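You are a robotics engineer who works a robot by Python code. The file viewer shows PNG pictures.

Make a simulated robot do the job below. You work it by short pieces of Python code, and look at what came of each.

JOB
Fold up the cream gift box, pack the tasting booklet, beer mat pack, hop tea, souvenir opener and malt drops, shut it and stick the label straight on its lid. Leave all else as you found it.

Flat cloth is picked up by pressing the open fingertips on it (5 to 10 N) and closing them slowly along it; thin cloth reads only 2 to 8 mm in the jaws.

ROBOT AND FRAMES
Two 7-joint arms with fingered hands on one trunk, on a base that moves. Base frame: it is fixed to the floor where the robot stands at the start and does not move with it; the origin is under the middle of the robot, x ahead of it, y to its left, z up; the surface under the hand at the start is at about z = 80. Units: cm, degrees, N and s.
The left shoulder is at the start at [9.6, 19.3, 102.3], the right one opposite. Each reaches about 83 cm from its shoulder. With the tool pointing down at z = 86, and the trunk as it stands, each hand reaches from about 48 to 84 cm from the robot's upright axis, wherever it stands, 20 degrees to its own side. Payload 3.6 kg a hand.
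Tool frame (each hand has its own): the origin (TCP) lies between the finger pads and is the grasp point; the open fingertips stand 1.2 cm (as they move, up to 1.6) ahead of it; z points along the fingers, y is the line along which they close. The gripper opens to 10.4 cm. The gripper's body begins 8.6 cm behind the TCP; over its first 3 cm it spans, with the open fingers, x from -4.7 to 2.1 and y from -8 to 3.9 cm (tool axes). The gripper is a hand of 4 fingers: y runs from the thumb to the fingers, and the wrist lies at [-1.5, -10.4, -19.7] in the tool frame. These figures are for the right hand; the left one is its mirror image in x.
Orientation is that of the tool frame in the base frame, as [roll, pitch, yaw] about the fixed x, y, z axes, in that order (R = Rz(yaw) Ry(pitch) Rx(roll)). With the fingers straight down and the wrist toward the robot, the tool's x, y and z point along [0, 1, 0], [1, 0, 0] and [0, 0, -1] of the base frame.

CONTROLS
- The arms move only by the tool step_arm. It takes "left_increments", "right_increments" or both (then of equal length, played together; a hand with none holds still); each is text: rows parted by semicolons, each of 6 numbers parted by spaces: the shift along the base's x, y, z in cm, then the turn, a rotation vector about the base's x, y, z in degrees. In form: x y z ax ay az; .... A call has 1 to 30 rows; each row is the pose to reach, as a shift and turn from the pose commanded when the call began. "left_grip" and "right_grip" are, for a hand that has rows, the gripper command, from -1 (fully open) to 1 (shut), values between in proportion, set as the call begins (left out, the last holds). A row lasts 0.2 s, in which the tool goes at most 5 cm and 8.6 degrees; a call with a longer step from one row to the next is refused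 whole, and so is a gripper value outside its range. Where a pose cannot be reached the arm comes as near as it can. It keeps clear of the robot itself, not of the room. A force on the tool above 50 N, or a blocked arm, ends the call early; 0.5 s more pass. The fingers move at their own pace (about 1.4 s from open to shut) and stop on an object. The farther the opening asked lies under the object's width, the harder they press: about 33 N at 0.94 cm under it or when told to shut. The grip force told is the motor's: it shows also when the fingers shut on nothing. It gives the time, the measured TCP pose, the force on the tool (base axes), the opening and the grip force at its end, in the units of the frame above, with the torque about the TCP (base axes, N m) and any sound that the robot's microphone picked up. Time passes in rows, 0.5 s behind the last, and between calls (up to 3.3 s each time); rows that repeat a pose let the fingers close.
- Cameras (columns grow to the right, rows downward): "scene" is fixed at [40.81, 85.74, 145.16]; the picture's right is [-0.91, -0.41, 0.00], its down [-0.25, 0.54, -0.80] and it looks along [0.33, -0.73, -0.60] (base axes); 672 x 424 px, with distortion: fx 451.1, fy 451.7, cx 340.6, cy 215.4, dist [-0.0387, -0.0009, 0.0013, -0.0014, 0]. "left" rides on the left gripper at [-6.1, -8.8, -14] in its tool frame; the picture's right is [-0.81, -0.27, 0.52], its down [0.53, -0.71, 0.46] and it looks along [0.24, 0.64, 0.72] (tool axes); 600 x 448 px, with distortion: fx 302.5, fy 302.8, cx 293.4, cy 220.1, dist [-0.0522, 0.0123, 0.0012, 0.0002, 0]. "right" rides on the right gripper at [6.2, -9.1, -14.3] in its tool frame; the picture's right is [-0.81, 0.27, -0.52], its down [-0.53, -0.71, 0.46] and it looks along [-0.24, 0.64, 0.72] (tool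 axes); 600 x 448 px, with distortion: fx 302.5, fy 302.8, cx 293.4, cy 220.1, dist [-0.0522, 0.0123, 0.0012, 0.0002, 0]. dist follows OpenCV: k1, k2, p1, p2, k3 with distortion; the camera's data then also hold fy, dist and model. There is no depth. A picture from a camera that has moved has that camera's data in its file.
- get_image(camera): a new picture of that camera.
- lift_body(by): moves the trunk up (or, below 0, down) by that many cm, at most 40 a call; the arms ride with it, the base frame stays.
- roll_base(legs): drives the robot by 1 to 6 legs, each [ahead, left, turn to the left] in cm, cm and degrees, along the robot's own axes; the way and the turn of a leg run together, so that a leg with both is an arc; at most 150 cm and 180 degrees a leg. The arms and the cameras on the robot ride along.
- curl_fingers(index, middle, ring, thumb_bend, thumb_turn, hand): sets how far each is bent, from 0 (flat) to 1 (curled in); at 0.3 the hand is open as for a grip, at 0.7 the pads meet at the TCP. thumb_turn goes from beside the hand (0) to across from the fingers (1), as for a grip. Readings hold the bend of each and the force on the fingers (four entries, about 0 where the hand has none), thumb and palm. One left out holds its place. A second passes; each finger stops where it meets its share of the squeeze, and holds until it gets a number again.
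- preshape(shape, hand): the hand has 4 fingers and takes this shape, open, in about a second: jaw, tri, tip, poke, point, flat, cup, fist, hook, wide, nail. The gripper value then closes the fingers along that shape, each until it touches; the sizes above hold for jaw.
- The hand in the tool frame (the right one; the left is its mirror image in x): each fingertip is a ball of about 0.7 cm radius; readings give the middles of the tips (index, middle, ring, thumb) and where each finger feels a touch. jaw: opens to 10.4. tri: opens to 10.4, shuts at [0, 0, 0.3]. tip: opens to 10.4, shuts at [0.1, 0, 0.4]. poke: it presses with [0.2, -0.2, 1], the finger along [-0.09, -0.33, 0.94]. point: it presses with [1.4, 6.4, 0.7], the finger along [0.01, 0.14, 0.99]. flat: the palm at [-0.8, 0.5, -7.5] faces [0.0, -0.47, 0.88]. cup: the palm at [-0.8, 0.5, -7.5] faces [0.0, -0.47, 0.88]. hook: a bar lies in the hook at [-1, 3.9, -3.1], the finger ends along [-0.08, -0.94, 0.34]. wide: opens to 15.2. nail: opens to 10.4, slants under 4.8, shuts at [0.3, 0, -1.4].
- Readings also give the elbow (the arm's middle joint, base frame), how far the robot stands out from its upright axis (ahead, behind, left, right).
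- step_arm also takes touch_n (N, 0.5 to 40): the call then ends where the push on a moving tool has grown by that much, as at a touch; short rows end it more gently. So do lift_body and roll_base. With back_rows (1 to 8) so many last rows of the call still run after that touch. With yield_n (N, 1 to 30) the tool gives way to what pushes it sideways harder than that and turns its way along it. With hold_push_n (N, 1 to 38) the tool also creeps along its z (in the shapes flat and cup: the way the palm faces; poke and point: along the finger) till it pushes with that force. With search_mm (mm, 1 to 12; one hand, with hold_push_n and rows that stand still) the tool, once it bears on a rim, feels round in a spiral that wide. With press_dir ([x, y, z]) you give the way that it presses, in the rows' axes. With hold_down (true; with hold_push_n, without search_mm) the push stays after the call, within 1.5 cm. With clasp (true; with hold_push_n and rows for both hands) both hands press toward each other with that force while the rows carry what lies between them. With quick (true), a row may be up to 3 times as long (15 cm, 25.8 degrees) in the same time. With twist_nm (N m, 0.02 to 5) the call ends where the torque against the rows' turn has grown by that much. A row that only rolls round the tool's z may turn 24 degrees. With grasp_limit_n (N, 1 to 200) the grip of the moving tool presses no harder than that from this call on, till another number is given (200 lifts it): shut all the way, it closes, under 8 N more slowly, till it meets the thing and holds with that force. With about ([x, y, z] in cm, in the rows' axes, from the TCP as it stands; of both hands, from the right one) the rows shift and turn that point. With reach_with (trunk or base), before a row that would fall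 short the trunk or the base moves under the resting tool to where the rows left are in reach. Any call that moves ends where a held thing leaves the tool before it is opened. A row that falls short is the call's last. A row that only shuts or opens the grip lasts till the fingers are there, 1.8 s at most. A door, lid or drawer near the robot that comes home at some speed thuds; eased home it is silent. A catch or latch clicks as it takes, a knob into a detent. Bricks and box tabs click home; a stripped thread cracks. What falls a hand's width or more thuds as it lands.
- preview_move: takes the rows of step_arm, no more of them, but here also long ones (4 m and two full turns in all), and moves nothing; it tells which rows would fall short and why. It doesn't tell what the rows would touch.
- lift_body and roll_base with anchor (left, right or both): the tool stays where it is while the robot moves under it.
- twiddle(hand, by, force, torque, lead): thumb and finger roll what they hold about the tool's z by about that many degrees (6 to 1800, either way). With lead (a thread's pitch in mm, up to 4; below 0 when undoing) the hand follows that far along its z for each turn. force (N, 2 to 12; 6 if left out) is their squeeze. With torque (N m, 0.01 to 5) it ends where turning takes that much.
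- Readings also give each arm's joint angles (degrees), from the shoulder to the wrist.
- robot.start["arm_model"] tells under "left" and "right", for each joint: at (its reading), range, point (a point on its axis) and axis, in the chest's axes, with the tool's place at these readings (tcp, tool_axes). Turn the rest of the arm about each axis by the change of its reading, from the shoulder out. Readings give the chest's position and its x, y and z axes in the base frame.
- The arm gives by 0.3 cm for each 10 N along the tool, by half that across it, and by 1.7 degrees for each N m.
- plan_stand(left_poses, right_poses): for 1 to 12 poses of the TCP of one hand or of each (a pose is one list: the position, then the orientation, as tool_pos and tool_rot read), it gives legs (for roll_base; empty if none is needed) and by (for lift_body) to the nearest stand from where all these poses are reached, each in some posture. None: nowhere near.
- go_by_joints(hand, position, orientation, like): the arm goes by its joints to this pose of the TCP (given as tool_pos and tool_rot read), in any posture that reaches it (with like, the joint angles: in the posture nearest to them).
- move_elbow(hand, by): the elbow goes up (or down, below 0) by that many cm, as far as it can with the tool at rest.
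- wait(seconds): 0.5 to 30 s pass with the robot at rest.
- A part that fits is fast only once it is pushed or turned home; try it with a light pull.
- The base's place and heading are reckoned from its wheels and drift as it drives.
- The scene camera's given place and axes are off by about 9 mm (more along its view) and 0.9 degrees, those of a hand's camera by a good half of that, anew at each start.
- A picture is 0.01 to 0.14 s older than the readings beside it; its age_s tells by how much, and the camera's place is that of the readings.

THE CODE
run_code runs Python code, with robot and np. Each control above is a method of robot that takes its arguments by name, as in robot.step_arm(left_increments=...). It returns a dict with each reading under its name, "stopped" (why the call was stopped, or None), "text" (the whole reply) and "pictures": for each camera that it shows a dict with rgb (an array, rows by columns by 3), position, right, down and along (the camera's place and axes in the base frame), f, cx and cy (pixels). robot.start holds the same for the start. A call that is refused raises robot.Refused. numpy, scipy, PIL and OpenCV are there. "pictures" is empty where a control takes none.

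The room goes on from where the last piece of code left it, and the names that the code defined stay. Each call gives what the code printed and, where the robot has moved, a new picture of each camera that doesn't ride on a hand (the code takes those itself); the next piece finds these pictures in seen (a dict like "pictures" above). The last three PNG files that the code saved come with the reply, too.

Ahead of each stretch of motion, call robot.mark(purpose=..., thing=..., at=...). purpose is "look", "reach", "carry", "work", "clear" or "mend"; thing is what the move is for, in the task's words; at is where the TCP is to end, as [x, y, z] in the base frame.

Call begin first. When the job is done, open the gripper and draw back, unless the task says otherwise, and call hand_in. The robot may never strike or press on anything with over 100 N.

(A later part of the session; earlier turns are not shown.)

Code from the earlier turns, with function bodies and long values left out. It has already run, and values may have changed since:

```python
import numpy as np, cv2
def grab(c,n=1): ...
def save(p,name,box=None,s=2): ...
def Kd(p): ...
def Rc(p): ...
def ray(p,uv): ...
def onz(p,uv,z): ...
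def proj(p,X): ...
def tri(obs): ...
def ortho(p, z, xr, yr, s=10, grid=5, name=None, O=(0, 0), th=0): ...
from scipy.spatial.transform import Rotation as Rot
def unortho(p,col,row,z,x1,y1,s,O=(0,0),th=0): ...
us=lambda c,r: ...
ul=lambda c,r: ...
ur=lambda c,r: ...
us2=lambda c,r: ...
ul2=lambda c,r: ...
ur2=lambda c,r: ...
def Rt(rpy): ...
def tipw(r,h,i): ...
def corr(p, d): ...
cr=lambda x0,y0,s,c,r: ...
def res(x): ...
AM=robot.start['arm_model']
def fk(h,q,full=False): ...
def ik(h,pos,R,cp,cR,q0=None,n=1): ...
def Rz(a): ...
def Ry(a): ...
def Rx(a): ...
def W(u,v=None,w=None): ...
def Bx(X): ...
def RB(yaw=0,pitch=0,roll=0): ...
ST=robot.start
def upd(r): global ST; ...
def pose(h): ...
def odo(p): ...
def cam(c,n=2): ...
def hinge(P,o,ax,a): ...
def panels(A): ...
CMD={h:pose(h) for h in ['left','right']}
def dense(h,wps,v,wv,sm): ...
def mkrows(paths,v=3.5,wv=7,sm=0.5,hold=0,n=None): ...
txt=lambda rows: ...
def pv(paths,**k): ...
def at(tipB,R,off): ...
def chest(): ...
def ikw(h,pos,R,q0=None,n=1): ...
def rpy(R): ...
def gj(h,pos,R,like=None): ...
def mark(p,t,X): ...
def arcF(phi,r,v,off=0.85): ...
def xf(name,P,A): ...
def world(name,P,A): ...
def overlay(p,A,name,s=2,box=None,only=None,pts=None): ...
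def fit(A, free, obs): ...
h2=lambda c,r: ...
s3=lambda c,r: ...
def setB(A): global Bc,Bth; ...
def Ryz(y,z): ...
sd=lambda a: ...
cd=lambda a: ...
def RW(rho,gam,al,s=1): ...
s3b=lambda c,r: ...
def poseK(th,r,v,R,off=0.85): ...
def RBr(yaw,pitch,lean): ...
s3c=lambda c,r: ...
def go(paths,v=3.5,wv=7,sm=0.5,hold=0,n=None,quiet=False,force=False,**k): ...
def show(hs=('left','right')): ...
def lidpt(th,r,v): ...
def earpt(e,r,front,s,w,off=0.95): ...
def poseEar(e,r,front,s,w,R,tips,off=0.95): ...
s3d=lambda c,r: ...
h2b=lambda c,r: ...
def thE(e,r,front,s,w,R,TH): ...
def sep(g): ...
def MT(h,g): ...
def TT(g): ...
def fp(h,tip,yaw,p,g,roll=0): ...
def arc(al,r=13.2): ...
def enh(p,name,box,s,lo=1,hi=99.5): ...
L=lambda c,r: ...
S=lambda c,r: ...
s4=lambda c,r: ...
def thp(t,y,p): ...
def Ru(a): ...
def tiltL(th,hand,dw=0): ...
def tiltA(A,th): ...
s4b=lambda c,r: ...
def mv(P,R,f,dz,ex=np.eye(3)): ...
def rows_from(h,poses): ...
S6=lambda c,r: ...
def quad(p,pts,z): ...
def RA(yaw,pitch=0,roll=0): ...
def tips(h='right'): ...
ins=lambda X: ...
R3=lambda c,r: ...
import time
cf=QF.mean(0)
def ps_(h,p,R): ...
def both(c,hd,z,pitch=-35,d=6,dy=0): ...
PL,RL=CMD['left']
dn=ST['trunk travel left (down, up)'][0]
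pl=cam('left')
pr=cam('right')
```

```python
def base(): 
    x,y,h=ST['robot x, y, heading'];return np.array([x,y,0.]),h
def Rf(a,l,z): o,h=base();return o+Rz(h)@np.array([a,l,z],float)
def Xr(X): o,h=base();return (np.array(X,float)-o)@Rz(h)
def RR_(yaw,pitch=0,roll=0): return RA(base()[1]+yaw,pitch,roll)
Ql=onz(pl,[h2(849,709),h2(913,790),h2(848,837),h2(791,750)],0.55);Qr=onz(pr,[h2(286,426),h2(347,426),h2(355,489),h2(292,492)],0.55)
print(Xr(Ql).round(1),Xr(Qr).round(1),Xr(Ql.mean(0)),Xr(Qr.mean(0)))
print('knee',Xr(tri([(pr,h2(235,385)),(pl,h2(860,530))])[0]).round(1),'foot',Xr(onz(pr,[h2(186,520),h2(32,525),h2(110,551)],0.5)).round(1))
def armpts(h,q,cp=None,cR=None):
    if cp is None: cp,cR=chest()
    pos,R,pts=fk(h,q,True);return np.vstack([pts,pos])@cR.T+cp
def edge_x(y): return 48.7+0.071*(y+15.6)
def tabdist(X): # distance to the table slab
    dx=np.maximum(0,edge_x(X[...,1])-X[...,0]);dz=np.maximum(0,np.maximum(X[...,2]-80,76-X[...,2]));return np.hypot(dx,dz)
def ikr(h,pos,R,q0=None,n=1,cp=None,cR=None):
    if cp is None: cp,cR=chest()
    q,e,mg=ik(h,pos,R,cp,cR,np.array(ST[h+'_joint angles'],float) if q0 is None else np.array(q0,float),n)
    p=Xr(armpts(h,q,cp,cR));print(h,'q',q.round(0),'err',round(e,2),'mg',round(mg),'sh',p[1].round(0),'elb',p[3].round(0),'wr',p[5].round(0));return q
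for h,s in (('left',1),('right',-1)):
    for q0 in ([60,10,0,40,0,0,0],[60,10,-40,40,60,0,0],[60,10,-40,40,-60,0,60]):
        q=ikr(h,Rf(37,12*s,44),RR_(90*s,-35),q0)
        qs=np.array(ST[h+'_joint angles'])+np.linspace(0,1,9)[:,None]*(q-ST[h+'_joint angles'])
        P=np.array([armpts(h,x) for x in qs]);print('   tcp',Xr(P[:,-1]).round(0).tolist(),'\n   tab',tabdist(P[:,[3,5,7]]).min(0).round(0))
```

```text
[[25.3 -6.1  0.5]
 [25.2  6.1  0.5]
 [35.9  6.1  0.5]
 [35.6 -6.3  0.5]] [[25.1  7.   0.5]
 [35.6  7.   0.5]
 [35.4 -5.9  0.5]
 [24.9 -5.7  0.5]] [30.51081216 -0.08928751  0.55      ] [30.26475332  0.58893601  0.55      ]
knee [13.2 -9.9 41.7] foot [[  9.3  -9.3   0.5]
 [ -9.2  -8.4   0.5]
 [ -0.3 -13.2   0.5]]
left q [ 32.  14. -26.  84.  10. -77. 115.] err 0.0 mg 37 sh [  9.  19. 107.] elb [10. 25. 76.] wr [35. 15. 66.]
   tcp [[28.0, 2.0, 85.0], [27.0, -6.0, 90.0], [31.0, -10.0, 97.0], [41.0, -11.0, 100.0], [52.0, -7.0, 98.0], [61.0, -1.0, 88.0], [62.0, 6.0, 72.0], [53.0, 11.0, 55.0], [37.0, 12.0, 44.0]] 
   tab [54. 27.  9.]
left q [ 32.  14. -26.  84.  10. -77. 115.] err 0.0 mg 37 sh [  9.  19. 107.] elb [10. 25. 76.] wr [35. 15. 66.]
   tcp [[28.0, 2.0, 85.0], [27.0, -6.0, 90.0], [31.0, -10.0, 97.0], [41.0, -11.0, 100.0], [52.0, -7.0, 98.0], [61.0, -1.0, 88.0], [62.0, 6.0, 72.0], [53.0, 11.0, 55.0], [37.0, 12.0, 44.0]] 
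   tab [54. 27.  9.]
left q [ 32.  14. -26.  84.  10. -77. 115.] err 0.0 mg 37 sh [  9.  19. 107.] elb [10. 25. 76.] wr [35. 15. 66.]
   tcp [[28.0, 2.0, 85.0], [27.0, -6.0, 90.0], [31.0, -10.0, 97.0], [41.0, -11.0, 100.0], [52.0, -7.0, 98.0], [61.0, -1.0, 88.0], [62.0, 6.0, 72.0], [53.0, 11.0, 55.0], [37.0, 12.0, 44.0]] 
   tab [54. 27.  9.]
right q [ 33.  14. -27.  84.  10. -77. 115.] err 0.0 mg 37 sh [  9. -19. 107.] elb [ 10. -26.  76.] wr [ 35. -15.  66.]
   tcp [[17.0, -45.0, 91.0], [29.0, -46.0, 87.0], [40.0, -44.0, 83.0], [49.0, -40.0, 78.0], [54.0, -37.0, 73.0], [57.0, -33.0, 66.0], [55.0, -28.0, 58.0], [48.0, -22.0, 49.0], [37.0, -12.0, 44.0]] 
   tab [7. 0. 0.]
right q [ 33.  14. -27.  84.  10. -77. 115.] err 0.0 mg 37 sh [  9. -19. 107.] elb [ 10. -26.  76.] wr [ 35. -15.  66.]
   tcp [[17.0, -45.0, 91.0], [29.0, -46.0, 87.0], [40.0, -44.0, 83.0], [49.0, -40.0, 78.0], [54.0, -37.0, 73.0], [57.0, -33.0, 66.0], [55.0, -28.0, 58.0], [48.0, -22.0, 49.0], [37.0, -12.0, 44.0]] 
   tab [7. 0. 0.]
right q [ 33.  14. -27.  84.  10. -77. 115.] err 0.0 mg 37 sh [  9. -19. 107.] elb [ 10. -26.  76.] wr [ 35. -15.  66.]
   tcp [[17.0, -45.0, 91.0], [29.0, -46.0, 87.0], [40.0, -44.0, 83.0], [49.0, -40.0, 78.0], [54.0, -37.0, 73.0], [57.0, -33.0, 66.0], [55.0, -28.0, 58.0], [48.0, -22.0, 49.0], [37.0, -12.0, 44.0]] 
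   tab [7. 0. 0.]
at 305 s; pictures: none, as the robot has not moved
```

```python
pathR=[(Rf(26,-30,89),RR_(22,0)),(Rf(32,-19,74),RR_(-25,-8)),(Rf(37,-13,46),RR_(-90,-35))]
pathL=[(Rf(36,9,78),RR_(-50,0)),(Rf(38,13,64),RR_(20,-8)),(Rf(37,13,46),RR_(90,-35))]
pv({'right':pathR},v=4.5,wv=8);pv({'left':pathL},v=4.5,wv=8);pv({'right':pathR,'left':pathL},v=4.5,wv=8)
for h,pp in (('right',pathR),('left',pathL)):
    rows=mkrows({h:pp},v=4.5,wv=8)[h];q=None
    for r_ in rows[2::3]:
        q=ikr(h,CMD[h][0]+r_[:3],Rot.from_rotvec(r_[3:],degrees=True).as_matrix()@CMD[h][1],q)
```

```text
{'right': 21} right hand would fall short: row 4, 5, 6, 7, 8, 9, 10, 11, 12, 13, 14, 15, 16, 17, 18, 19, 20, 21 (row 4: joint 2, 4 at its end (1 is at the shoulder); short by 3.1 cm and 5.0 degrees; another posture of the arm reaches the last pose; with reach_with the robot looks for a place from which the rows are in reach)
right fingertips at the last pose, as now bent (base frame): [[42.3, 23.4, 43.8], [41.0, 22.2, 43.8], [40.0, 20.9, 44.1], [38.0, 27.1, 47.9]]
{'left': 26} left hand would fall short: row 2, 3, 4, 5, 6, 7, 8, 9, 10, 11, 12, 13, 14, 15, 16, 17, 18, 19, 20, 21, 22, 23, 24, 25 (row 2: joint 4, 7 at its end (1 is at the shoulder); short by 1.6 cm and 7.0 degrees; another posture of the arm reaches the last pose; with reach_with the robot looks for a place from which the rows are in reach)
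left fingertips at the last pose, as now bent (base frame): [[20.9, 46.1, 43.9], [19.6, 44.9, 43.9], [18.3, 44.0, 44.2], [24.3, 41.6, 47.9]]
{'right': 26, 'left': 26} left hand would fall short: row 2, 3, 4, 5, 6, 7, 8, 9, 10, 11, 12, 13, 14, 15, 16, 17, 18, 19, 20, 21, 22, 23, 24, 25 (row 2: joint 4, 7 at its end (1 is at the shoulder); short by 1.6 cm and 7.0 degrees; another posture of the arm reaches the last pose; with reach_with the robot looks for a place from which the rows are in reach)
right hand would fall short: row 5, 6, 7, 8, 9, 10, 11, 12, 13, 14, 15, 16, 17, 18, 19, 20, 21, 22, 23, 24, 25 (row 5: joint 2, 4 at its end (1 is at the shoulder); short by 3.5 cm and 6.0 degrees; another posture of the arm reaches the last pose; with reach_with the robot looks for a place from which the rows are in reach)
left fingertips at the last pose, as now bent (base frame): [[20.9, 46.1, 43.9], [19.6, 44.9, 43.9], [18.3, 44.0, 44.2], [24.3, 41.6, 47.9]]
right fingertips at the last pose, as now bent (base frame): [[42.3, 23.4, 43.8], [41.0, 22.2, 43.8
right q [111. 144. -79. 142. -55.  56. 133.] err 0.02 mg 2 sh [  9. -19. 107.] elb [-14. -40. 112.] wr [ 14. -44. 110.]
right q [ 58. 134. -55. 144. -41.  17. 150.] err 5.4 mg 0 sh [  9. -19. 107.] elb [  2. -43. 126.] wr [ 23. -39. 106.]
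right q [-26.  99.  41. 144.  62. -66.  75.] err 6.51 mg 0 sh [  9. -19. 107.] elb [ 15. -50. 108.] wr [ 31. -27. 100.]
right q [-51. 133.  44. 144.  39. -83. 140.] err 1.62 mg 0 sh [  9. -19. 107.] elb [ 31. -41. 106.] wr [ 28. -16.  92.]
right q [-64. 137.  45. 130.  36. -73. 160.] err 0.01 mg 2 sh [  9. -19. 107.] elb [ 33. -39. 101.] wr [ 30. -16.  84.]
right q [-66. 147.  37. 108.  49. -46. 172.] err 1.98 mg 0 sh [  9. -19. 107.] elb [ 35. -35.  99.] wr [ 35. -17.  76.]
right q [-66. 147.  31.  99.  63. -26. 172.] err 7.26 mg 0 sh [  9. -19. 107.] elb [ 35. -35.  99.] wr [ 37. -22.  74.]
left q [  58.   30.  -27.  144. -109.  101.  172.] err 0.64 mg 0 sh [  9.  19. 107.] elb [22. 33. 82.] wr [ 32.  15. 102.]
left q [  43.   23.  -15.  144. -129.  104.  172.] err 0.83 mg 0 sh [  9.  19. 107.] elb [16. 31. 78.] wr [32. 18. 99.]
left q [  30.    9.   -9.  144. -157.  104.  170.] err 0.52 mg 0 sh [  9.  19. 107.] elb [10. 24. 76.] wr [30. 17. 95.]
left q [  20.    1.   -0.  140. -164.   93.  172.] err 2.81 mg 0 sh [  9.  19. 107.] elb [ 4. 19. 76.] wr [29. 19. 90.]
left q [  13.  -11.   11.  133. -164.   79.  172.] err 6.22 mg 0 sh [  9.  19. 107.] elb [ 0. 14. 77.] wr [27. 21. 84.]
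left q [  13.  -23.   22.  123. -164.   68.  172.] err 8.15 mg 0 sh [  9.  19. 107.] elb [ 1.  8. 78.] wr [26. 22. 78.]
left q [  24.  -23.   34.  105. -164.   71.  172.] err 11.08 mg 0 sh [  9.  19. 107.] elb [ 6.  8. 77.] wr [29. 25. 71.]
left q [  43.  -23.   65.   78. -164.   70.  172.] err 13.0 mg 0 sh [  9.  19. 107.] elb [14.  9. 77.] wr [29. 29. 61.]
at 305 s; pictures: scene
```

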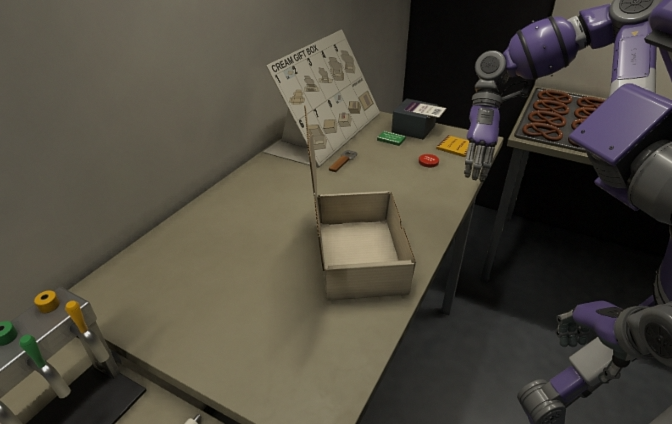

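```python
from scipy.interpolate import PchipInterpolator
def jrows(h,qs,N):
    qs=np.array([ST[h+'_joint angles']]+list(qs),float);d=np.r_[0,np.cumsum(np.linalg.norm(np.diff(qs,axis=0),axis=1))];f=PchipInterpolator(d/d[-1],qs)
    cp,cR=chest();ss=np.linspace(0,1,200);Q=f(ss);F=[fk(h,q) for q in Q];Pp=np.array([cR@x[0]+cp for x in F]);Rs=Rot.from_matrix(np.array([cR@x[1] for x in F]))
    c=np.maximum(np.linalg.norm(np.diff(Pp,axis=0),axis=1)/4.8,np.degrees((Rs[1:]*Rs[:-1].inv()).magnitude())/8.3);t=np.r_[0,np.cumsum(c)]
    k=np.arange(1,N+1);sp=np.minimum(1,np.minimum(k-.4,N-k+.6)/1.3);u=np.cumsum(sp)/sp.sum()*t[-1];idx=np.clip(np.searchsorted(t,u-1e-9),0,199)
    rows=np.c_[Pp[idx]-Pp[0],(Rs[idx]*Rs[0].inv()).as_rotvec(degrees=True)]
    A_=np.array([armpts(h,q) for q in Q[::5]])
    print(h,'need',t[-1].round(1),'tab elb/wr/tcp',tabdist(A_[:,[3,5,7]]).min(0).round(0),'tcp',Xr(A_[::5,7]).round(0).tolist())
    return rows
qfR=[33,14,-27,84,10,-77,115]
for via in ([[85,70,-75,132,-20,30,90],[50,22,-40,112,0,-45,110]],[[70,60,-70,135,-15,20,95],[42,20,-35,108,0,-50,110]],[[95,75,-75,130,-25,35,90],[60,25,-50,118,-5,-35,110]]):
    rr=jrows('right',via+[qfR],30)
    try: print(robot.preview_move(right_increments=txt(rr))['text'][:260])
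    except Exception as e: print(e)
rl=jrows('left',[[32,14,-26,84,10,-77,115]],30);print(robot.preview_move(left_increments=txt(rl))['text'][:260])
```

```text
right need 33.0 tab elb/wr/tcp [ 6. 11.  7.] tcp [[17.0, -45.0, 91.0], [27.0, -29.0, 85.0], [31.0, -12.0, 85.0], [33.0, -1.0, 89.0], [38.0, 7.0, 94.0], [48.0, 9.0, 94.0], [56.0, 4.0, 83.0], [54.0, -3.0, 64.0]]
every row is in reach
right fingertips at the last pose, as now bent (base frame): [[41.8, 24.4, 42.2], [40.6, 23.2, 42.1], [39.5, 21.9, 42.5], [37.5, 28.0, 46.2]]
right need 31.3 tab elb/wr/tcp [ 6. 11.  7.] tcp [[17.0, -45.0, 91.0], [25.0, -28.0, 84.0], [28.0, -12.0, 84.0], [28.0, 0.0, 88.0], [32.0, 8.0, 91.0], [44.0, 9.0, 91.0], [54.0, 3.0, 80.0], [52.0, -4.0, 62.0]]
every row is in reach
right fingertips at the last pose, as now bent (base frame): [[41.8, 24.4, 42.2], [40.6, 23.2, 42.1], [39.5, 21.9, 42.5], [37.5, 28.0, 46.2]]
right need 34.3 tab elb/wr/tcp [ 6. 12.  7.] tcp [[17.0, -45.0, 91.0], [30.0, -30.0, 86.0], [35.0, -14.0, 88.0], [37.0, -1.0, 93.0], [41.0, 8.0, 97.0], [48.0, 11.0, 95.0], [54.0, 8.0, 85.0], [54.0, -0.0, 65.0]]
every row is in reach
right fingertips at the last pose, as now bent (base frame): [[41.8, 24.4, 42.2], [40.6, 23.2, 42.1], [39.5, 21.9, 42.5], [37.5, 28.0, 46.2]]
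left need 30.2 tab elb/wr/tcp [54. 27.  6.] tcp [[28.0, 2.0, 85.0], [27.0, -6.0, 90.0], [31.0, -10.0, 97.0], [41.0, -11.0, 100.0], [52.0, -7.0, 98.0], [61.0, -1.0, 87.0], [62.0, 6.0, 71.0], [53.0, 11.0, 54.0]]
every row is in reach
left fingertips at the last pose, as now bent (base frame): [[21.3, 45.1, 41.7], [20.1, 43.9, 41.7], [18.8, 43.0, 42.0], [24.7, 40.7, 45.7]]
at 305 s; pictures: scene
```

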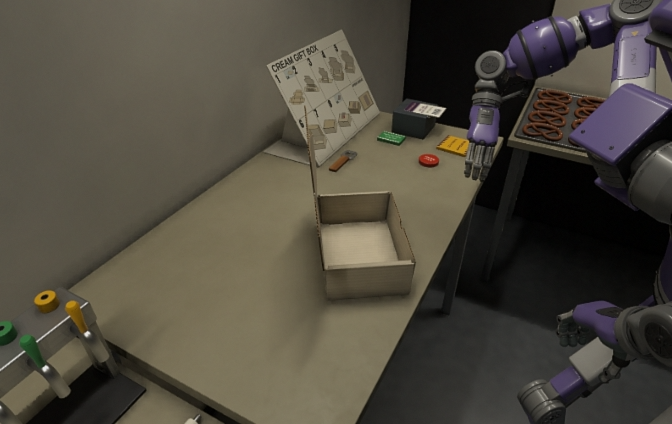

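```python
from scipy.optimize import minimize
cp0,cR0=chest();o_,h_=base()
def pathcost(h,qs,n=22,verbose=False):
    qs=np.array([ST[h+'_joint angles']]+list(qs),float);d=np.r_[0,np.cumsum(np.linalg.norm(np.diff(qs,axis=0),axis=1)+1e-3)];Q=PchipInterpolator(d/d[-1],qs)(np.linspace(0,1,n))
    F=[fk(h,q,True) for q in Q];P=np.array([np.vstack([x[2],x[0]]) for x in F])@cR0.T+cp0;Rs=Rot.from_matrix(np.array([x[1] for x in F]))
    c=np.maximum(np.linalg.norm(np.diff(P[:,7],axis=0),axis=1)/4.8,np.degrees((Rs[1:]*Rs[:-1].inv()).magnitude())/8.3).sum()
    td=tabdist(P[1:,[3,5,7]]);pen=np.maximum(0,np.array([12,12,10])-td).sum()
    Pr=(P-o_)@Rz(h_);C=(P-cp0)@cR0
    # keep hand and wrist off the trunk (a column down the chest's z) and on the own side
    for k,rad in ((3,21),(5,23),(7,23)):
        dd=np.hypot(C[:,k,0]+2,C[:,k,1]);pen+=np.maximum(0,rad-dd)[1:].sum()
    s=1 if h=='left' else -1;pen+=0.5*np.maximum(0,3-s*Pr[4:,7,1]).sum()
    pen+=np.maximum(0,30-Pr[:,7,0])[Pr[:,7,2]<75].sum()*0.5
    if verbose: print(round(c,1),round(pen,1),td.min(0).round(0))
    return c+0.02*d[-1]+pen
best={}
for h,init,qf in (('right',[[50,90,-45,130,-15,30,90],[35,30,-25,105,0,-45,110]],qfR),('left',[[65,40,-35,125,-60,25,150],[42,22,-25,100,-15,-45,125]],[32,14,-26,84,10,-77,115])):
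    lo,hi=np.array(AM[h]['range']).T;f=lambda x:pathcost(h,list(np.clip(x.reshape(2,7),lo+8,hi-8))+[qf])
    x=np.array(init,float).ravel();fx=f(x);rng=np.random.default_rng(1);t0=time.time();sg=14
    while time.time()-t0<35:
        y=x+rng.normal(0,sg,14)*(rng.random(14)<0.35);fy=f(y)
        if fy<fx: x,fx=y,fy
        sg=max(3,14*(1-(time.time()-t0)/35))
    best[h]=list(np.clip(x.reshape(2,7),lo+8,hi-8).round(0))+[qf];print(best[h]);pathcost(h,best[h],40,True)
rr=jrows('right',best['right'],30);rl=jrows('left',best['left'],30)
print(robot.preview_move(right_increments=txt(rr),left_increments=txt(rl))['text'][:500])
```

```text
[array([ 73., 113., -48., 136., -15.,  31., 156.]), array([ 21.,  50., -48., 136.,  -4., -50., 132.]), [33, 14, -27, 84, 10, -77, 115]]
21.7 4.4 [12. 10. 10.]
[array([ 72.,  63., -74.,  98., -69.,  30., 144.]), array([ 51.,  47., -81.,  80., -30.,  -6., 128.]), [32, 14, -26, 84, 10, -77, 115]]
23.4 0.0 [58. 34. 26.]
right need 21.8 tab elb/wr/tcp [12. 10. 10.] tcp [[17.0, -45.0, 91.0], [26.0, -35.0, 94.0], [32.0, -25.0, 96.0], [37.0, -18.0, 96.0], [41.0, -13.0, 86.0], [37.0, -9.0, 72.0], [31.0, -4.0, 66.0], [35.0, -7.0, 56.0]]
left need 23.4 tab elb/wr/tcp [57. 35. 26.] tcp [[28.0, 2.0, 85.0], [37.0, 7.0, 77.0], [42.0, 14.0, 68.0], [42.0, 19.0, 58.0], [37.0, 17.0, 48.0], [33.0, 13.0, 42.0], [33.0, 10.0, 40.0], [35.0, 10.0, 41.0]]
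every row is in reach
left fingertips at the last pose, as now bent (base frame): [[21.3, 45.1, 41.7], [20.1, 43.9, 41.7], [18.8, 43.0, 42.0], [24.7, 40.7, 45.7]]
right fingertips at the last pose, as now bent (base frame): [[41.8, 24.4, 42.2], [40.6, 23.2, 42.1], [39.5, 21.9, 42.5], [37.5, 28.0, 46.2]]
at 305 s; pictures: scene
```

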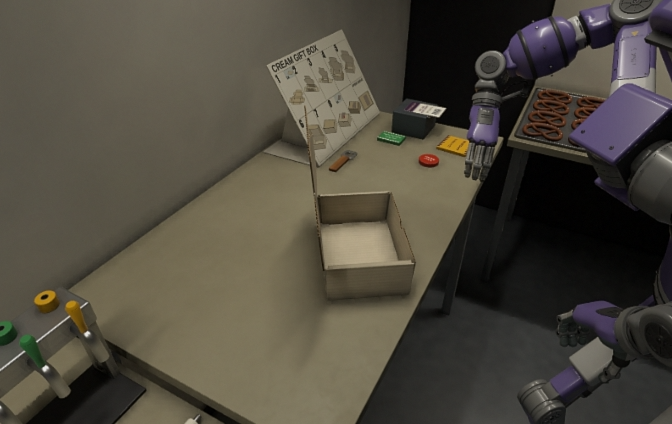

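```python
def absposes(h,rows): return [(CMD[h][0]+r[:3],Rot.from_rotvec(r[3:],degrees=True).as_matrix()@CMD[h][1]) for r in rows]
def runp(D,prev=True,**k):
    kw={h+'_increments':txt(rows_from(h,p)) for h,p in D.items()}
    if prev:
        t=robot.preview_move(**kw)['text']
        if 'fall short' in t: raise RuntimeError(t[:700])
    r=upd(robot.step_arm(**kw,**k))
    for h,p in D.items():
        m=pose(h);e=np.linalg.norm(m[0]-p[-1][0]);a=np.degrees(Rot.from_matrix(m[1]@p[-1][1].T).magnitude())
        CMD[h]=m if (r['stopped'] or e>0.6 or a>2.5 or k.get('hold_push_n')) else p[-1]
        if e>0.6 or a>2.5: print(h,'off',round(e,1),round(a,1))
    return r
def showr(hs=('left','right')):
    ex=[l for l in ST['text'].split('\n') if l.startswith(('heard','stopped')) or 'short' in l];print('t',ST['time_s'],ex or '')
    for h in hs: print(h,'r',Xr(ST[h+'_tool_pos']).round(1),'elb',Xr(ST[h+'_elbow']).round(0),'tab',tabdist(np.array(ST[h+'_elbow'])).round(0),'F',(np.array(ST[h+'_force'])@Rz(base()[1])).round(1),'ff',ST[h+'_finger forces'],'q',np.round(ST[h+'_joint angles']).astype(int).tolist())
rr=jrows('right',best['right'],26);rl=jrows('left',best['left'],26)
PRp,PLp=absposes('right',rr),absposes('left',rl)
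mark('mend','tasting booklet',Rf(37,-12,44))
runp({'right':PRp[:13],'left':PLp[:13]});showr()
print(robot.preview_move(right_increments=txt(rows_from('right',PRp[13:])),left_increments=txt(rows_from('left',PLp[13:])))['text'][:400])
```

```text
right need 21.8 tab elb/wr/tcp [12. 10. 10.] tcp [[17.0, -45.0, 91.0], [26.0, -35.0, 94.0], [32.0, -25.0, 96.0], [37.0, -18.0, 96.0], [41.0, -13.0, 86.0], [37.0, -9.0, 72.0], [31.0, -4.0, 66.0], [35.0, -7.0, 56.0]]
left need 23.4 tab elb/wr/tcp [57. 35. 26.] tcp [[28.0, 2.0, 85.0], [37.0, 7.0, 77.0], [42.0, 14.0, 68.0], [42.0, 19.0, 58.0], [37.0, 17.0, 48.0], [33.0, 13.0, 42.0], [33.0, 10.0, 40.0], [35.0, 10.0, 41.0]]
t 307.8 
left r [35.6 16.2 45.7] elb [17. 41. 86.] tab 66.0 F [0.2 0.2 0.4] ff [0.1, 0.0, 0.0, 0.0, 0.1, 0.0] q [53, 50, -80, 81, -79, 0, 172]
right r [ 40.5 -12.2  82.4] elb [ 10. -50. 100.] tab 20.0 F [ 0.1 -0.4 -1. ] ff [0.0, 0.0, 0.0, 0.1, 0.0, 0.1] q [30, 80, -31, 136, 10, -9, 125]
every row is in reach
left fingertips at the last pose, as now bent (base frame): [[21.3, 45.1, 41.7], [20.1, 43.9, 41.7], [18.8, 43.0, 42.0], [24.7, 40.7, 45.7]]
right fingertips at the last pose, as now bent (base frame): [[41.8, 24.4, 42.2], [40.6, 23.2, 42.1], [39.5, 21.9, 42.5], [37.5, 28.0, 46.2]]
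at 308 s; pictures: scene
```

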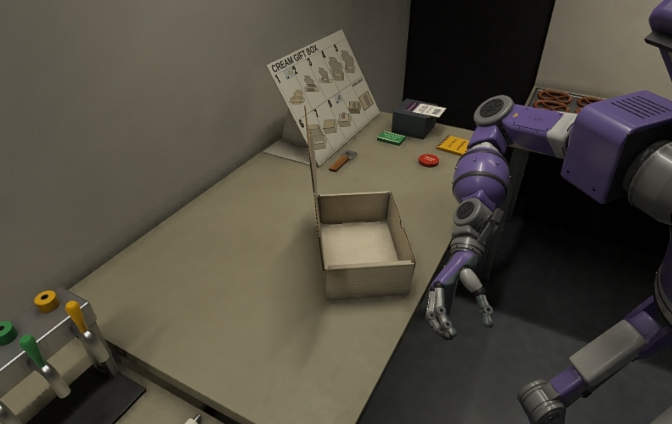

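```python
def elbow_circle(h,pos,R):
    p=armpts(h,np.array(ST[h+'_joint angles'],float));S,Ee,Wr=p[1],np.array(ST[h+'_elbow']),p[5];a=np.linalg.norm(Ee-S);b=np.linalg.norm(Wr-Ee)
    Wn=pos+R@np.array([1.5 if h=='left' else -1.5,-10.4,-19.7]);d=np.linalg.norm(Wn-S);n=(Wn-S)/d;x=(a*a-b*b+d*d)/(2*d);r=np.sqrt(max(0,a*a-x*x))
    e1=np.cross(n,[0,0,1.]);e1/=np.linalg.norm(e1);e2=np.cross(n,e1);t=np.radians(np.arange(0,360,5))[:,None]
    return S+x*n+r*(np.cos(t)*e1+np.sin(t)*e2),Wn
for p,R in PRp[13:]:
    C,Wn=elbow_circle('right',p,R);Cr_=Xr(C);ok=(Cr_[:,1]<-19);d=tabdist(C)[ok];i=d.argmin();print(Xr(p).round(0),'wr',Xr(Wn).round(0),'worst',d.min().round(1),Cr_[ok][i].round(0))
```

```text
[ 39. -11.  78.] wr [ 27. -28.  87.] worst 13.8 [  5. -46.  90.]
[ 38. -10.  75.] wr [ 25. -26.  85.] worst 13.6 [  6. -47.  91.]
[36. -9. 71.] wr [ 23. -23.  83.] worst 12.9 [  6. -46.  90.]
[33. -8. 68.] wr [ 21. -21.  82.] worst 11.7 [  9. -46.  90.]
[31. -5. 66.] wr [ 20. -18.  81.] worst 9.8 [ 13. -45.  89.]
[32. -4. 64.] wr [ 21. -15.  80.] worst 7.7 [ 15. -42.  86.]
[34. -5. 60.] wr [ 23. -14.  78.] worst 7.0 [ 17. -41.  85.]
[35. -6. 57.] wr [ 25. -13.  76.] worst 6.5 [ 19. -40.  85.]
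[36. -8. 54.] wr [ 28. -13.  74.] worst 6.2 [ 19. -39.  84.]
[ 36. -10.  50.] wr [ 30. -14.  71.] worst 5.9 [ 21. -38.  85.]
[ 37. -11.  47.] wr [ 32. -14.  69.] worst 5.8 [ 23. -37.  85.]
[ 37. -12.  45.] wr [ 35. -15.  67.] worst 5.7 [ 23. -36.  84.]
[ 37. -12.  44.] wr [ 36. -15.  66.] worst 5.7 [ 23. -35.  84.]
at 308 s; pictures: none, as the robot has not moved
```

```python
runp({'right':PRp[13:18],'left':PLp[13:18]});showr()
upd(robot.move_elbow(hand='right',by=-20));showr(['right'])
CMD['right']=PRp[17]
print(robot.preview_move(right_increments=txt(rows_from('right',PRp[18:])),left_increments=txt(rows_from('left',PLp[18:])))['text'][:400])
```

```text
t 309.6 
left r [33.2 10.2 40. ] elb [20. 35. 82.] tab 58.0 F [-0.7 -0.3  0.2] ff [0.0, 0.0, 0.0, 0.0, 0.1, 0.0] q [59, 35, -99, 80, -12, -39, 148]
right r [31.2 -5.5 66.3] elb [  4. -42.  85.] tab 14.0 F [-0.9 -0.2  0.1] ff [0.0, 0.0, 0.1, 0.0, 0.0, 0.1] q [16, 49, -42, 136, -2, -48, 126]
t 310.9 
right r [31.3 -5.5 66.3] elb [ -6. -30.  82.] tab 28.0 F [-0.5 -0.1 -1.1] ff [0.0, 0.0, 0.0, 0.1, 0.0, 0.0] q [-2, 22, -16, 136, 16, -52, 84]
every row is in reach
left fingertips at the last pose, as now bent (base frame): [[21.3, 45.1, 41.7], [20.1, 43.9, 41.7], [18.8, 43.0, 42.0], [24.7, 40.6, 45.7]]
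right fingertips at the last pose, as now bent (base frame): [[41.8, 24.4, 42.2], [40.6, 23.2, 42.1], [39.5, 21.9, 42.5], [37.5, 28.0, 46.2]]
at 311 s; pictures: scene
```

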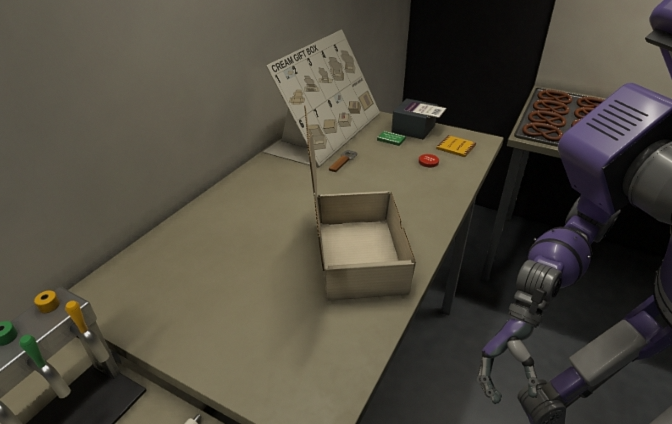

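```python
runp({'right':PRp[18:],'left':PLp[18:]});showr()
assert tabdist(np.array(ST['right_elbow']))>11
upd(robot.lift_body(by=-29.5));CMD['left']=pose('left');CMD['right']=pose('right');showr();print(ST['text'][-330:])
pl=cam('left');save(pl,'l.png');pr=cam('right');save(pr,'r.png')
```

```text
t 313.0 
left r [36.7 11.9 43.9] elb [23. 35. 83.] tab 56.0 F [-1.   0.8  0.4] ff [0.1, 0.0, 0.0, 0.0, 0.0, 0.0] q [63, 35, -83, 84, 38, -61, 152]
right r [ 37.2 -11.9  44.4] elb [ 10. -25.  76.] tab 21.0 F [ 0.8 -0.5 -0.3] ff [0.1, 0.0, 0.1, 0.0, 0.0, 0.0] q [32, 12, -24, 84, 8, -77, 112]
t 317.1 
left r [36.6 11.9 14.5] elb [13. 29. 48.] tab 65.0 F [-0.4  0.6 -0.1] ff [0.0, 0.0, 0.0, 0.1, 0.0, 0.1] q [36, 22, -33, 94, 10, -74, 124]
right r [ 37.3 -11.9  14.9] elb [ 11. -26.  47.] tab 35.0 F [-0.3 -0.9  0. ] ff [0.0, 0.0, 0.1, 0.0, 0.0, 0.0] q [33, 14, -24, 94, 4, -76, 115]
6.1, 115.3]
right_elbow: [30.07, -2.51, 47.17]
trunk travel left (down, up): [-0.1, 53.5]
robot x, y, heading: [4.19, 8.97, 43.3]
stands out: [45.1, 29.0, 36.7, 32.6]
chest position: [15.28, 19.17, 78.81]
chest axes: [[0.4932, 0.4605, -0.738], [-0.6825, 0.7309, 0.0], [0.5394, 0.5037, 0.6748]]
stops so far: 1, the hardest at 56 N
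at 317 s; pictures: scene, l.png, r.png
```

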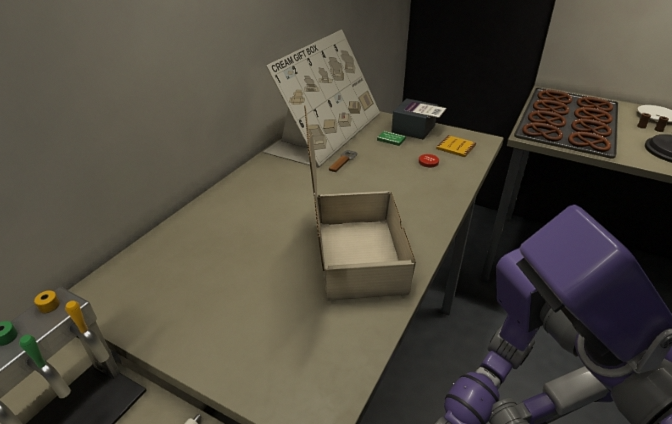

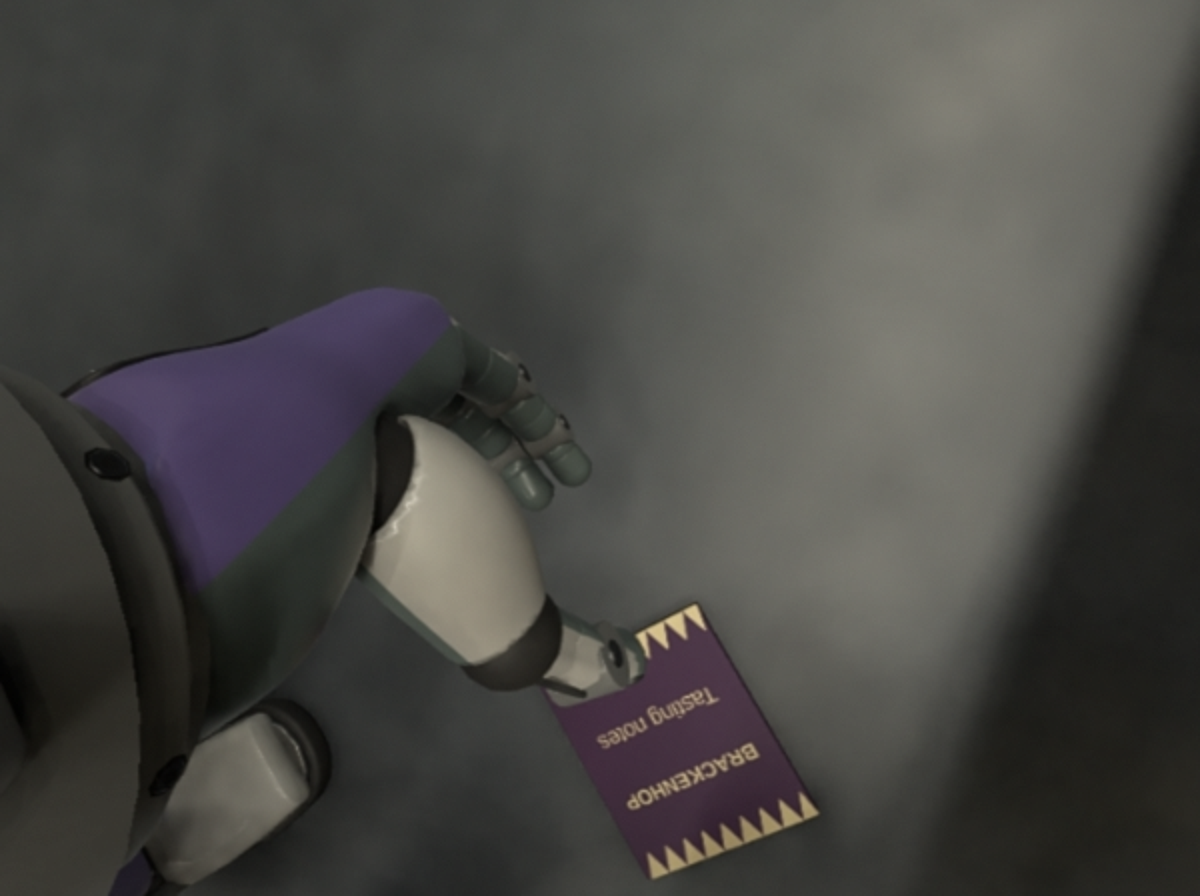

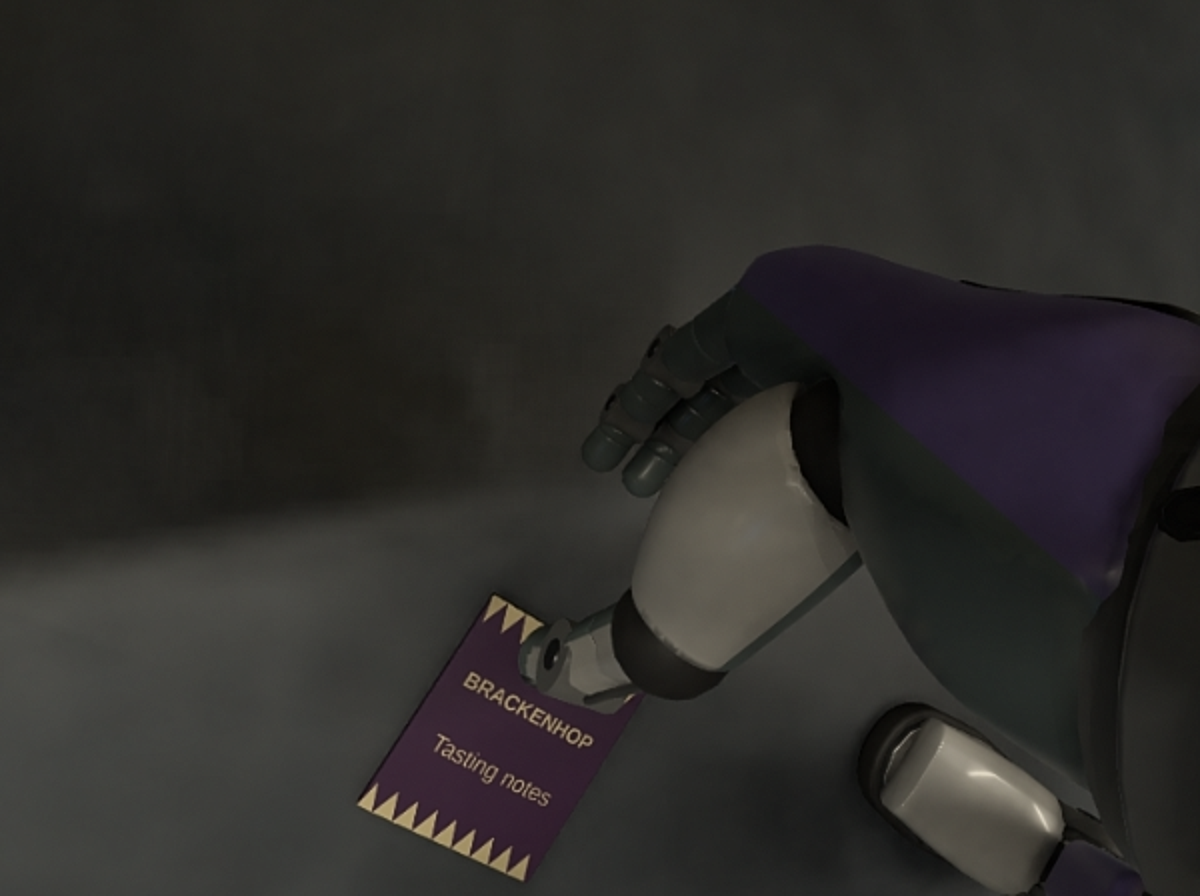

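```python
c1=tri([(pl,h2(698,602)),(pr,h2(358,803))]);c2=tri([(pl,h2(819,813)),(pr,h2(493,594))]);print(Xr(c1[0]).round(2),c1[1],Xr(c2[0]).round(2),c2[1])
QL=Xr(onz(pl,[h2(698,602),h2(819,813),h2(651,879)],0.55));QR=Xr(onz(pr,[h2(493,594),h2(358,803),h2(525,882)],0.55));print(QL.round(2),QR.round(2))
for a in (31,28,34):
  for p in (-30,-40,-50):
    for z in (1.2,):
        D={h:[(Rf(a,7*s,z),RR_(90*s,p))] for h,s in (('left',1),('right',-1))}
        rows=mkrows(D);t=robot.preview_move(**{h+'_increments':txt(x) for h,x in rows.items()})['text'];print(a,p,z,[l[:200] for l in t.split('\n') if 'fingertips' not in l])
ikr('left',Rf(31,7,1.2),RR_(90,-40));ikr('right',Rf(31,-7,1.2),RR_(-90,-40))
```

```text
[35.64  5.88 -0.2 ] [array([ 0.3, -0.2]), array([0.3, 0.2])] [35.46 -6.65  0.11] [array([ 1. , -0.5]), array([1. , 0.6])]
[[35.77  6.03  0.55]
 [35.45 -6.41  0.55]
 [25.16 -6.28  0.55]] [[35.69 -6.74  0.55]
 [35.86  5.44  0.55]
 [25.72  5.7   0.55]]
31 -30 1.2 ['every row is in reach']
31 -40 1.2 ['every row is in reach']
31 -50 1.2 ['every row is in reach']
28 -30 1.2 ["left hand would fall short: row 6, 7 (row 6: the arm would meet the robot's body; short by 2.6 cm and 1.0 degrees; no clear posture reaches the last pose from here; it does with the base 0.0 cm ahead ", "right hand would fall short: row 6, 7 (row 6: the arm would meet the robot's body; short by 2.9 cm and 1.0 degrees; no clear posture reaches the last pose from here; it does with the base 0.0 cm ahead"]
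28 -40 1.2 ['every row is in reach']
28 -50 1.2 ['every row is in reach']
34 -30 1.2 ['every row is in reach']
34 -40 1.2 ['every row is in reach']
34 -50 1.2 ['every row is in reach']
left q [ 39.   5. -29.  53.   4. -41. 117.] err 0.0 mg 28 sh [17. 19. 77.] elb [14. 20. 46.] wr [29. 12. 23.]
right q [ 39.   5. -30.  52.   4. -42. 118.] err 0.0 mg 28 sh [ 16. -19.  77.] elb [ 14. -21.  46.] wr [ 29. -12.  23.]
at 317 s; pictures: scene
```

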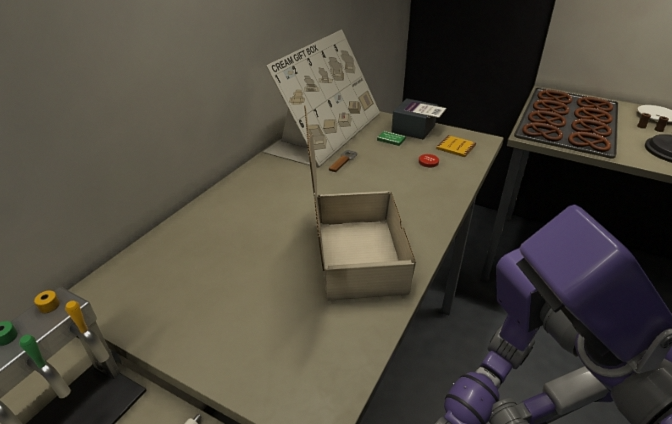

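```python
def tool_plane(p,h,uv,x):
    P,R=pose(h);o=(p['position']-P)@R;d=ray(p,uv)[0]@R;return o+d*(x-o[0])/d[0]
print(ST['right_fingertips'],ST['right_bend'],ST['right_shape'],ST['left_shape'])
for name,pts in [('now',[(657,343),(609,403),(603,450)]),('g0.7',[(643,380),(597,440),(590,492)]),('open',[(667,335),(620,378),(622,395)])]:
    Pj=[tool_plane(pr,'right',h2(*uv),x) for uv,x in zip(pts,(1.5,1.4,0.65))];print(name,np.round(Pj,2).tolist(),[round(float(np.degrees(np.arctan2(a[1]-b[1],b[2]-a[2])))) for a,b in zip(Pj[:-1],Pj[1:])])
enh(pr,'r.png',(250,140,370,360),5);enh(pl,'l.png',(220,150,340,360),5)
```

```text
[[0.59, 3.42, 0.37], [-1.15, 3.46, 0.31], [-2.78, 3.42, -0.02], [0.02, -3.51, 0.37]] [0.49, 0.49, 0.49, 0.49, 1.0] wide wide
now [[1.5, 5.39, -2.94], [1.4, 4.63, -0.47], [0.65, 3.74, 0.59]] [17, 40]
g0.7 [[1.5, 3.76, -2.84], [1.4, 2.84, -0.66], [0.65, 1.85, 0.4]] [23, 43]
open [[1.5, 5.28, -3.47], [1.4, 5.76, -0.6], [0.65, 6.53, 0.7]] [-10, -31]
at 317 s; pictures: r.png, l.png
```

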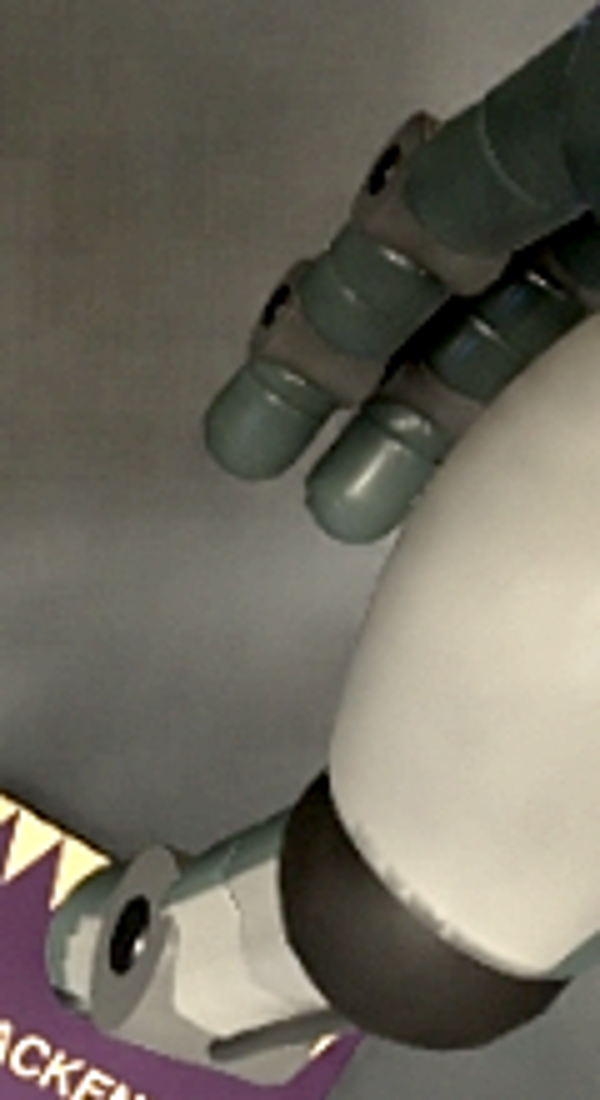

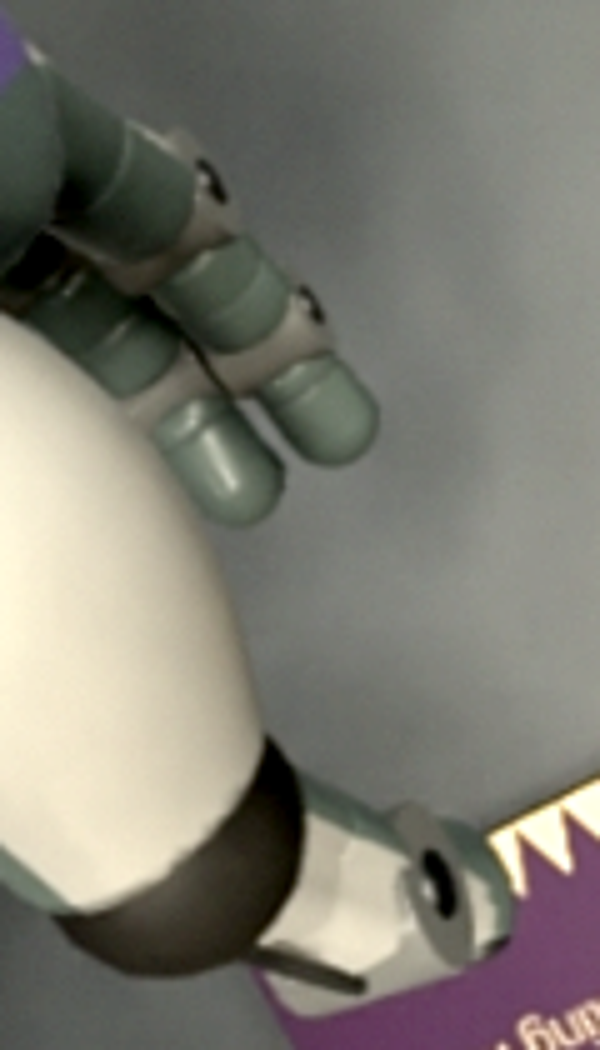

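```python
import inspect
pl=cam('left');pr=cam('right');ps=cam('scene')
save(pl,'l.png',None,1.6);save(pr,'r.png',None,1.6);save(ps,'s.png',None,1.5)
showr();tips('left');tips('right')
print(ST['text'])
```

```text
t 317.1 
left r [36.6 11.9 14.5] elb [13. 29. 48.] tab 65.0 F [-0.4  0.6 -0.1] ff [0.0, 0.0, 0.0, 0.1, 0.0, 0.1] q [36, 22, -33, 94, 10, -74, 124]
right r [ 37.3 -11.9  14.9] elb [ 11. -26.  47.] tab 35.0 F [-0.3 -0.9  0. ] ff [0.0, 0.0, 0.1, 0.0, 0.0, 0.0] q [33, 14, -24, 94, 4, -76, 115]
[22.67, 42.78, 14.53] [-145.0, -0.3, -136.6] w 5.26 gf 0.1 bend [0.49, 0.49, 0.5, 0.5, 1.0] 
  [[-0.63, 3.34, 0.48], [1.14, 3.39, 0.37], [2.77, 3.38, -0.02], [0.03, -3.51, 0.25]] 
  touch None 
  z [12.22, 12.29, 12.62, 16.34]
[39.53, 25.89, 14.89] [-145.3, -0.1, 43.8] w 5.4 gf 0.1 bend [0.49, 0.49, 0.49, 0.49, 1.0] 
  [[0.59, 3.42, 0.37], [-1.15, 3.46, 0.31], [-2.78, 3.42, -0.02], [0.02, -3.51, 0.37]] 
  touch None 
  z [12.64, 12.66, 12.95, 16.58]
time_s: 317.1
left_tool_pos: [22.67, 42.78, 14.53]
left_tool_rot: [-145.0, -0.3, -136.6]
left_force: [-0.7, 0.1, -0.1]
left_wrist_torque: [-0.01, 0.0, -0.04]
left_gripper_width: 5.26
left_grasp_force: 0.1
left_shape: wide
left_bend: [0.49, 0.49, 0.5, 0.5, 1.0]
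left_finger forces: [0.0, 0.0, 0.0, 0.1, 0.0, 0.1]
left_fingertips: [[-0.63, 3.34, 0.48], [1.14, 3.39, 0.37], [2.77, 3.38, -0.02], [0.03, -3.51, 0.25]]
left_joint angles: [35.6, 21.6, -32.6, 94.5, 10.2, -74.0, 124.3]
left_elbow: [-6.24, 38.99, 48.11]
right_tool_pos: [39.53, 25.89, 14.89]
right_tool_rot: [-145.3, -0.1, 43.8]
right_force: [0.4, -0.8, 0.0]
right_wrist_torque: [-0.01, 0.0, 0.01]
right_gripper_width: 5.4
right_grasp_force: 0.1
right_shape: wide
right_bend: [0.49, 0.49, 0.49, 0.49, 1.0]
right_finger forces: [0.0, 0.0, 0.1, 0.0, 0.0, 0.0]
right_fingertips: [[0.59, 3.42, 0.37], [-1.15, 3.46, 0.31], [-2.78, 3.42, -0.02], [0.02, -3.51, 0.37]]
right_joint angles: [33.0, 14.3, -24.3, 94.4, 4.5, -76.1, 115.3]
right_elbow: [30.07, -2.51, 47.17]
trunk travel left (down, up): [-0.1, 53.5]
robot x, y, heading: [4.19, 8.97, 43.3]
stands out: [45.1, 29.0, 36.7, 32.6]
chest position: [15.28, 19.17, 78.81]
chest axes: [[0.4932, 0.4605, -0.738], [-0.6825, 0.7309, 0.0], [0.5394, 0.5037, 0.6748]]
stops so far: 1, the hardest at 56 N
at 317 s; pictures: l.png, r.png, s.png
```

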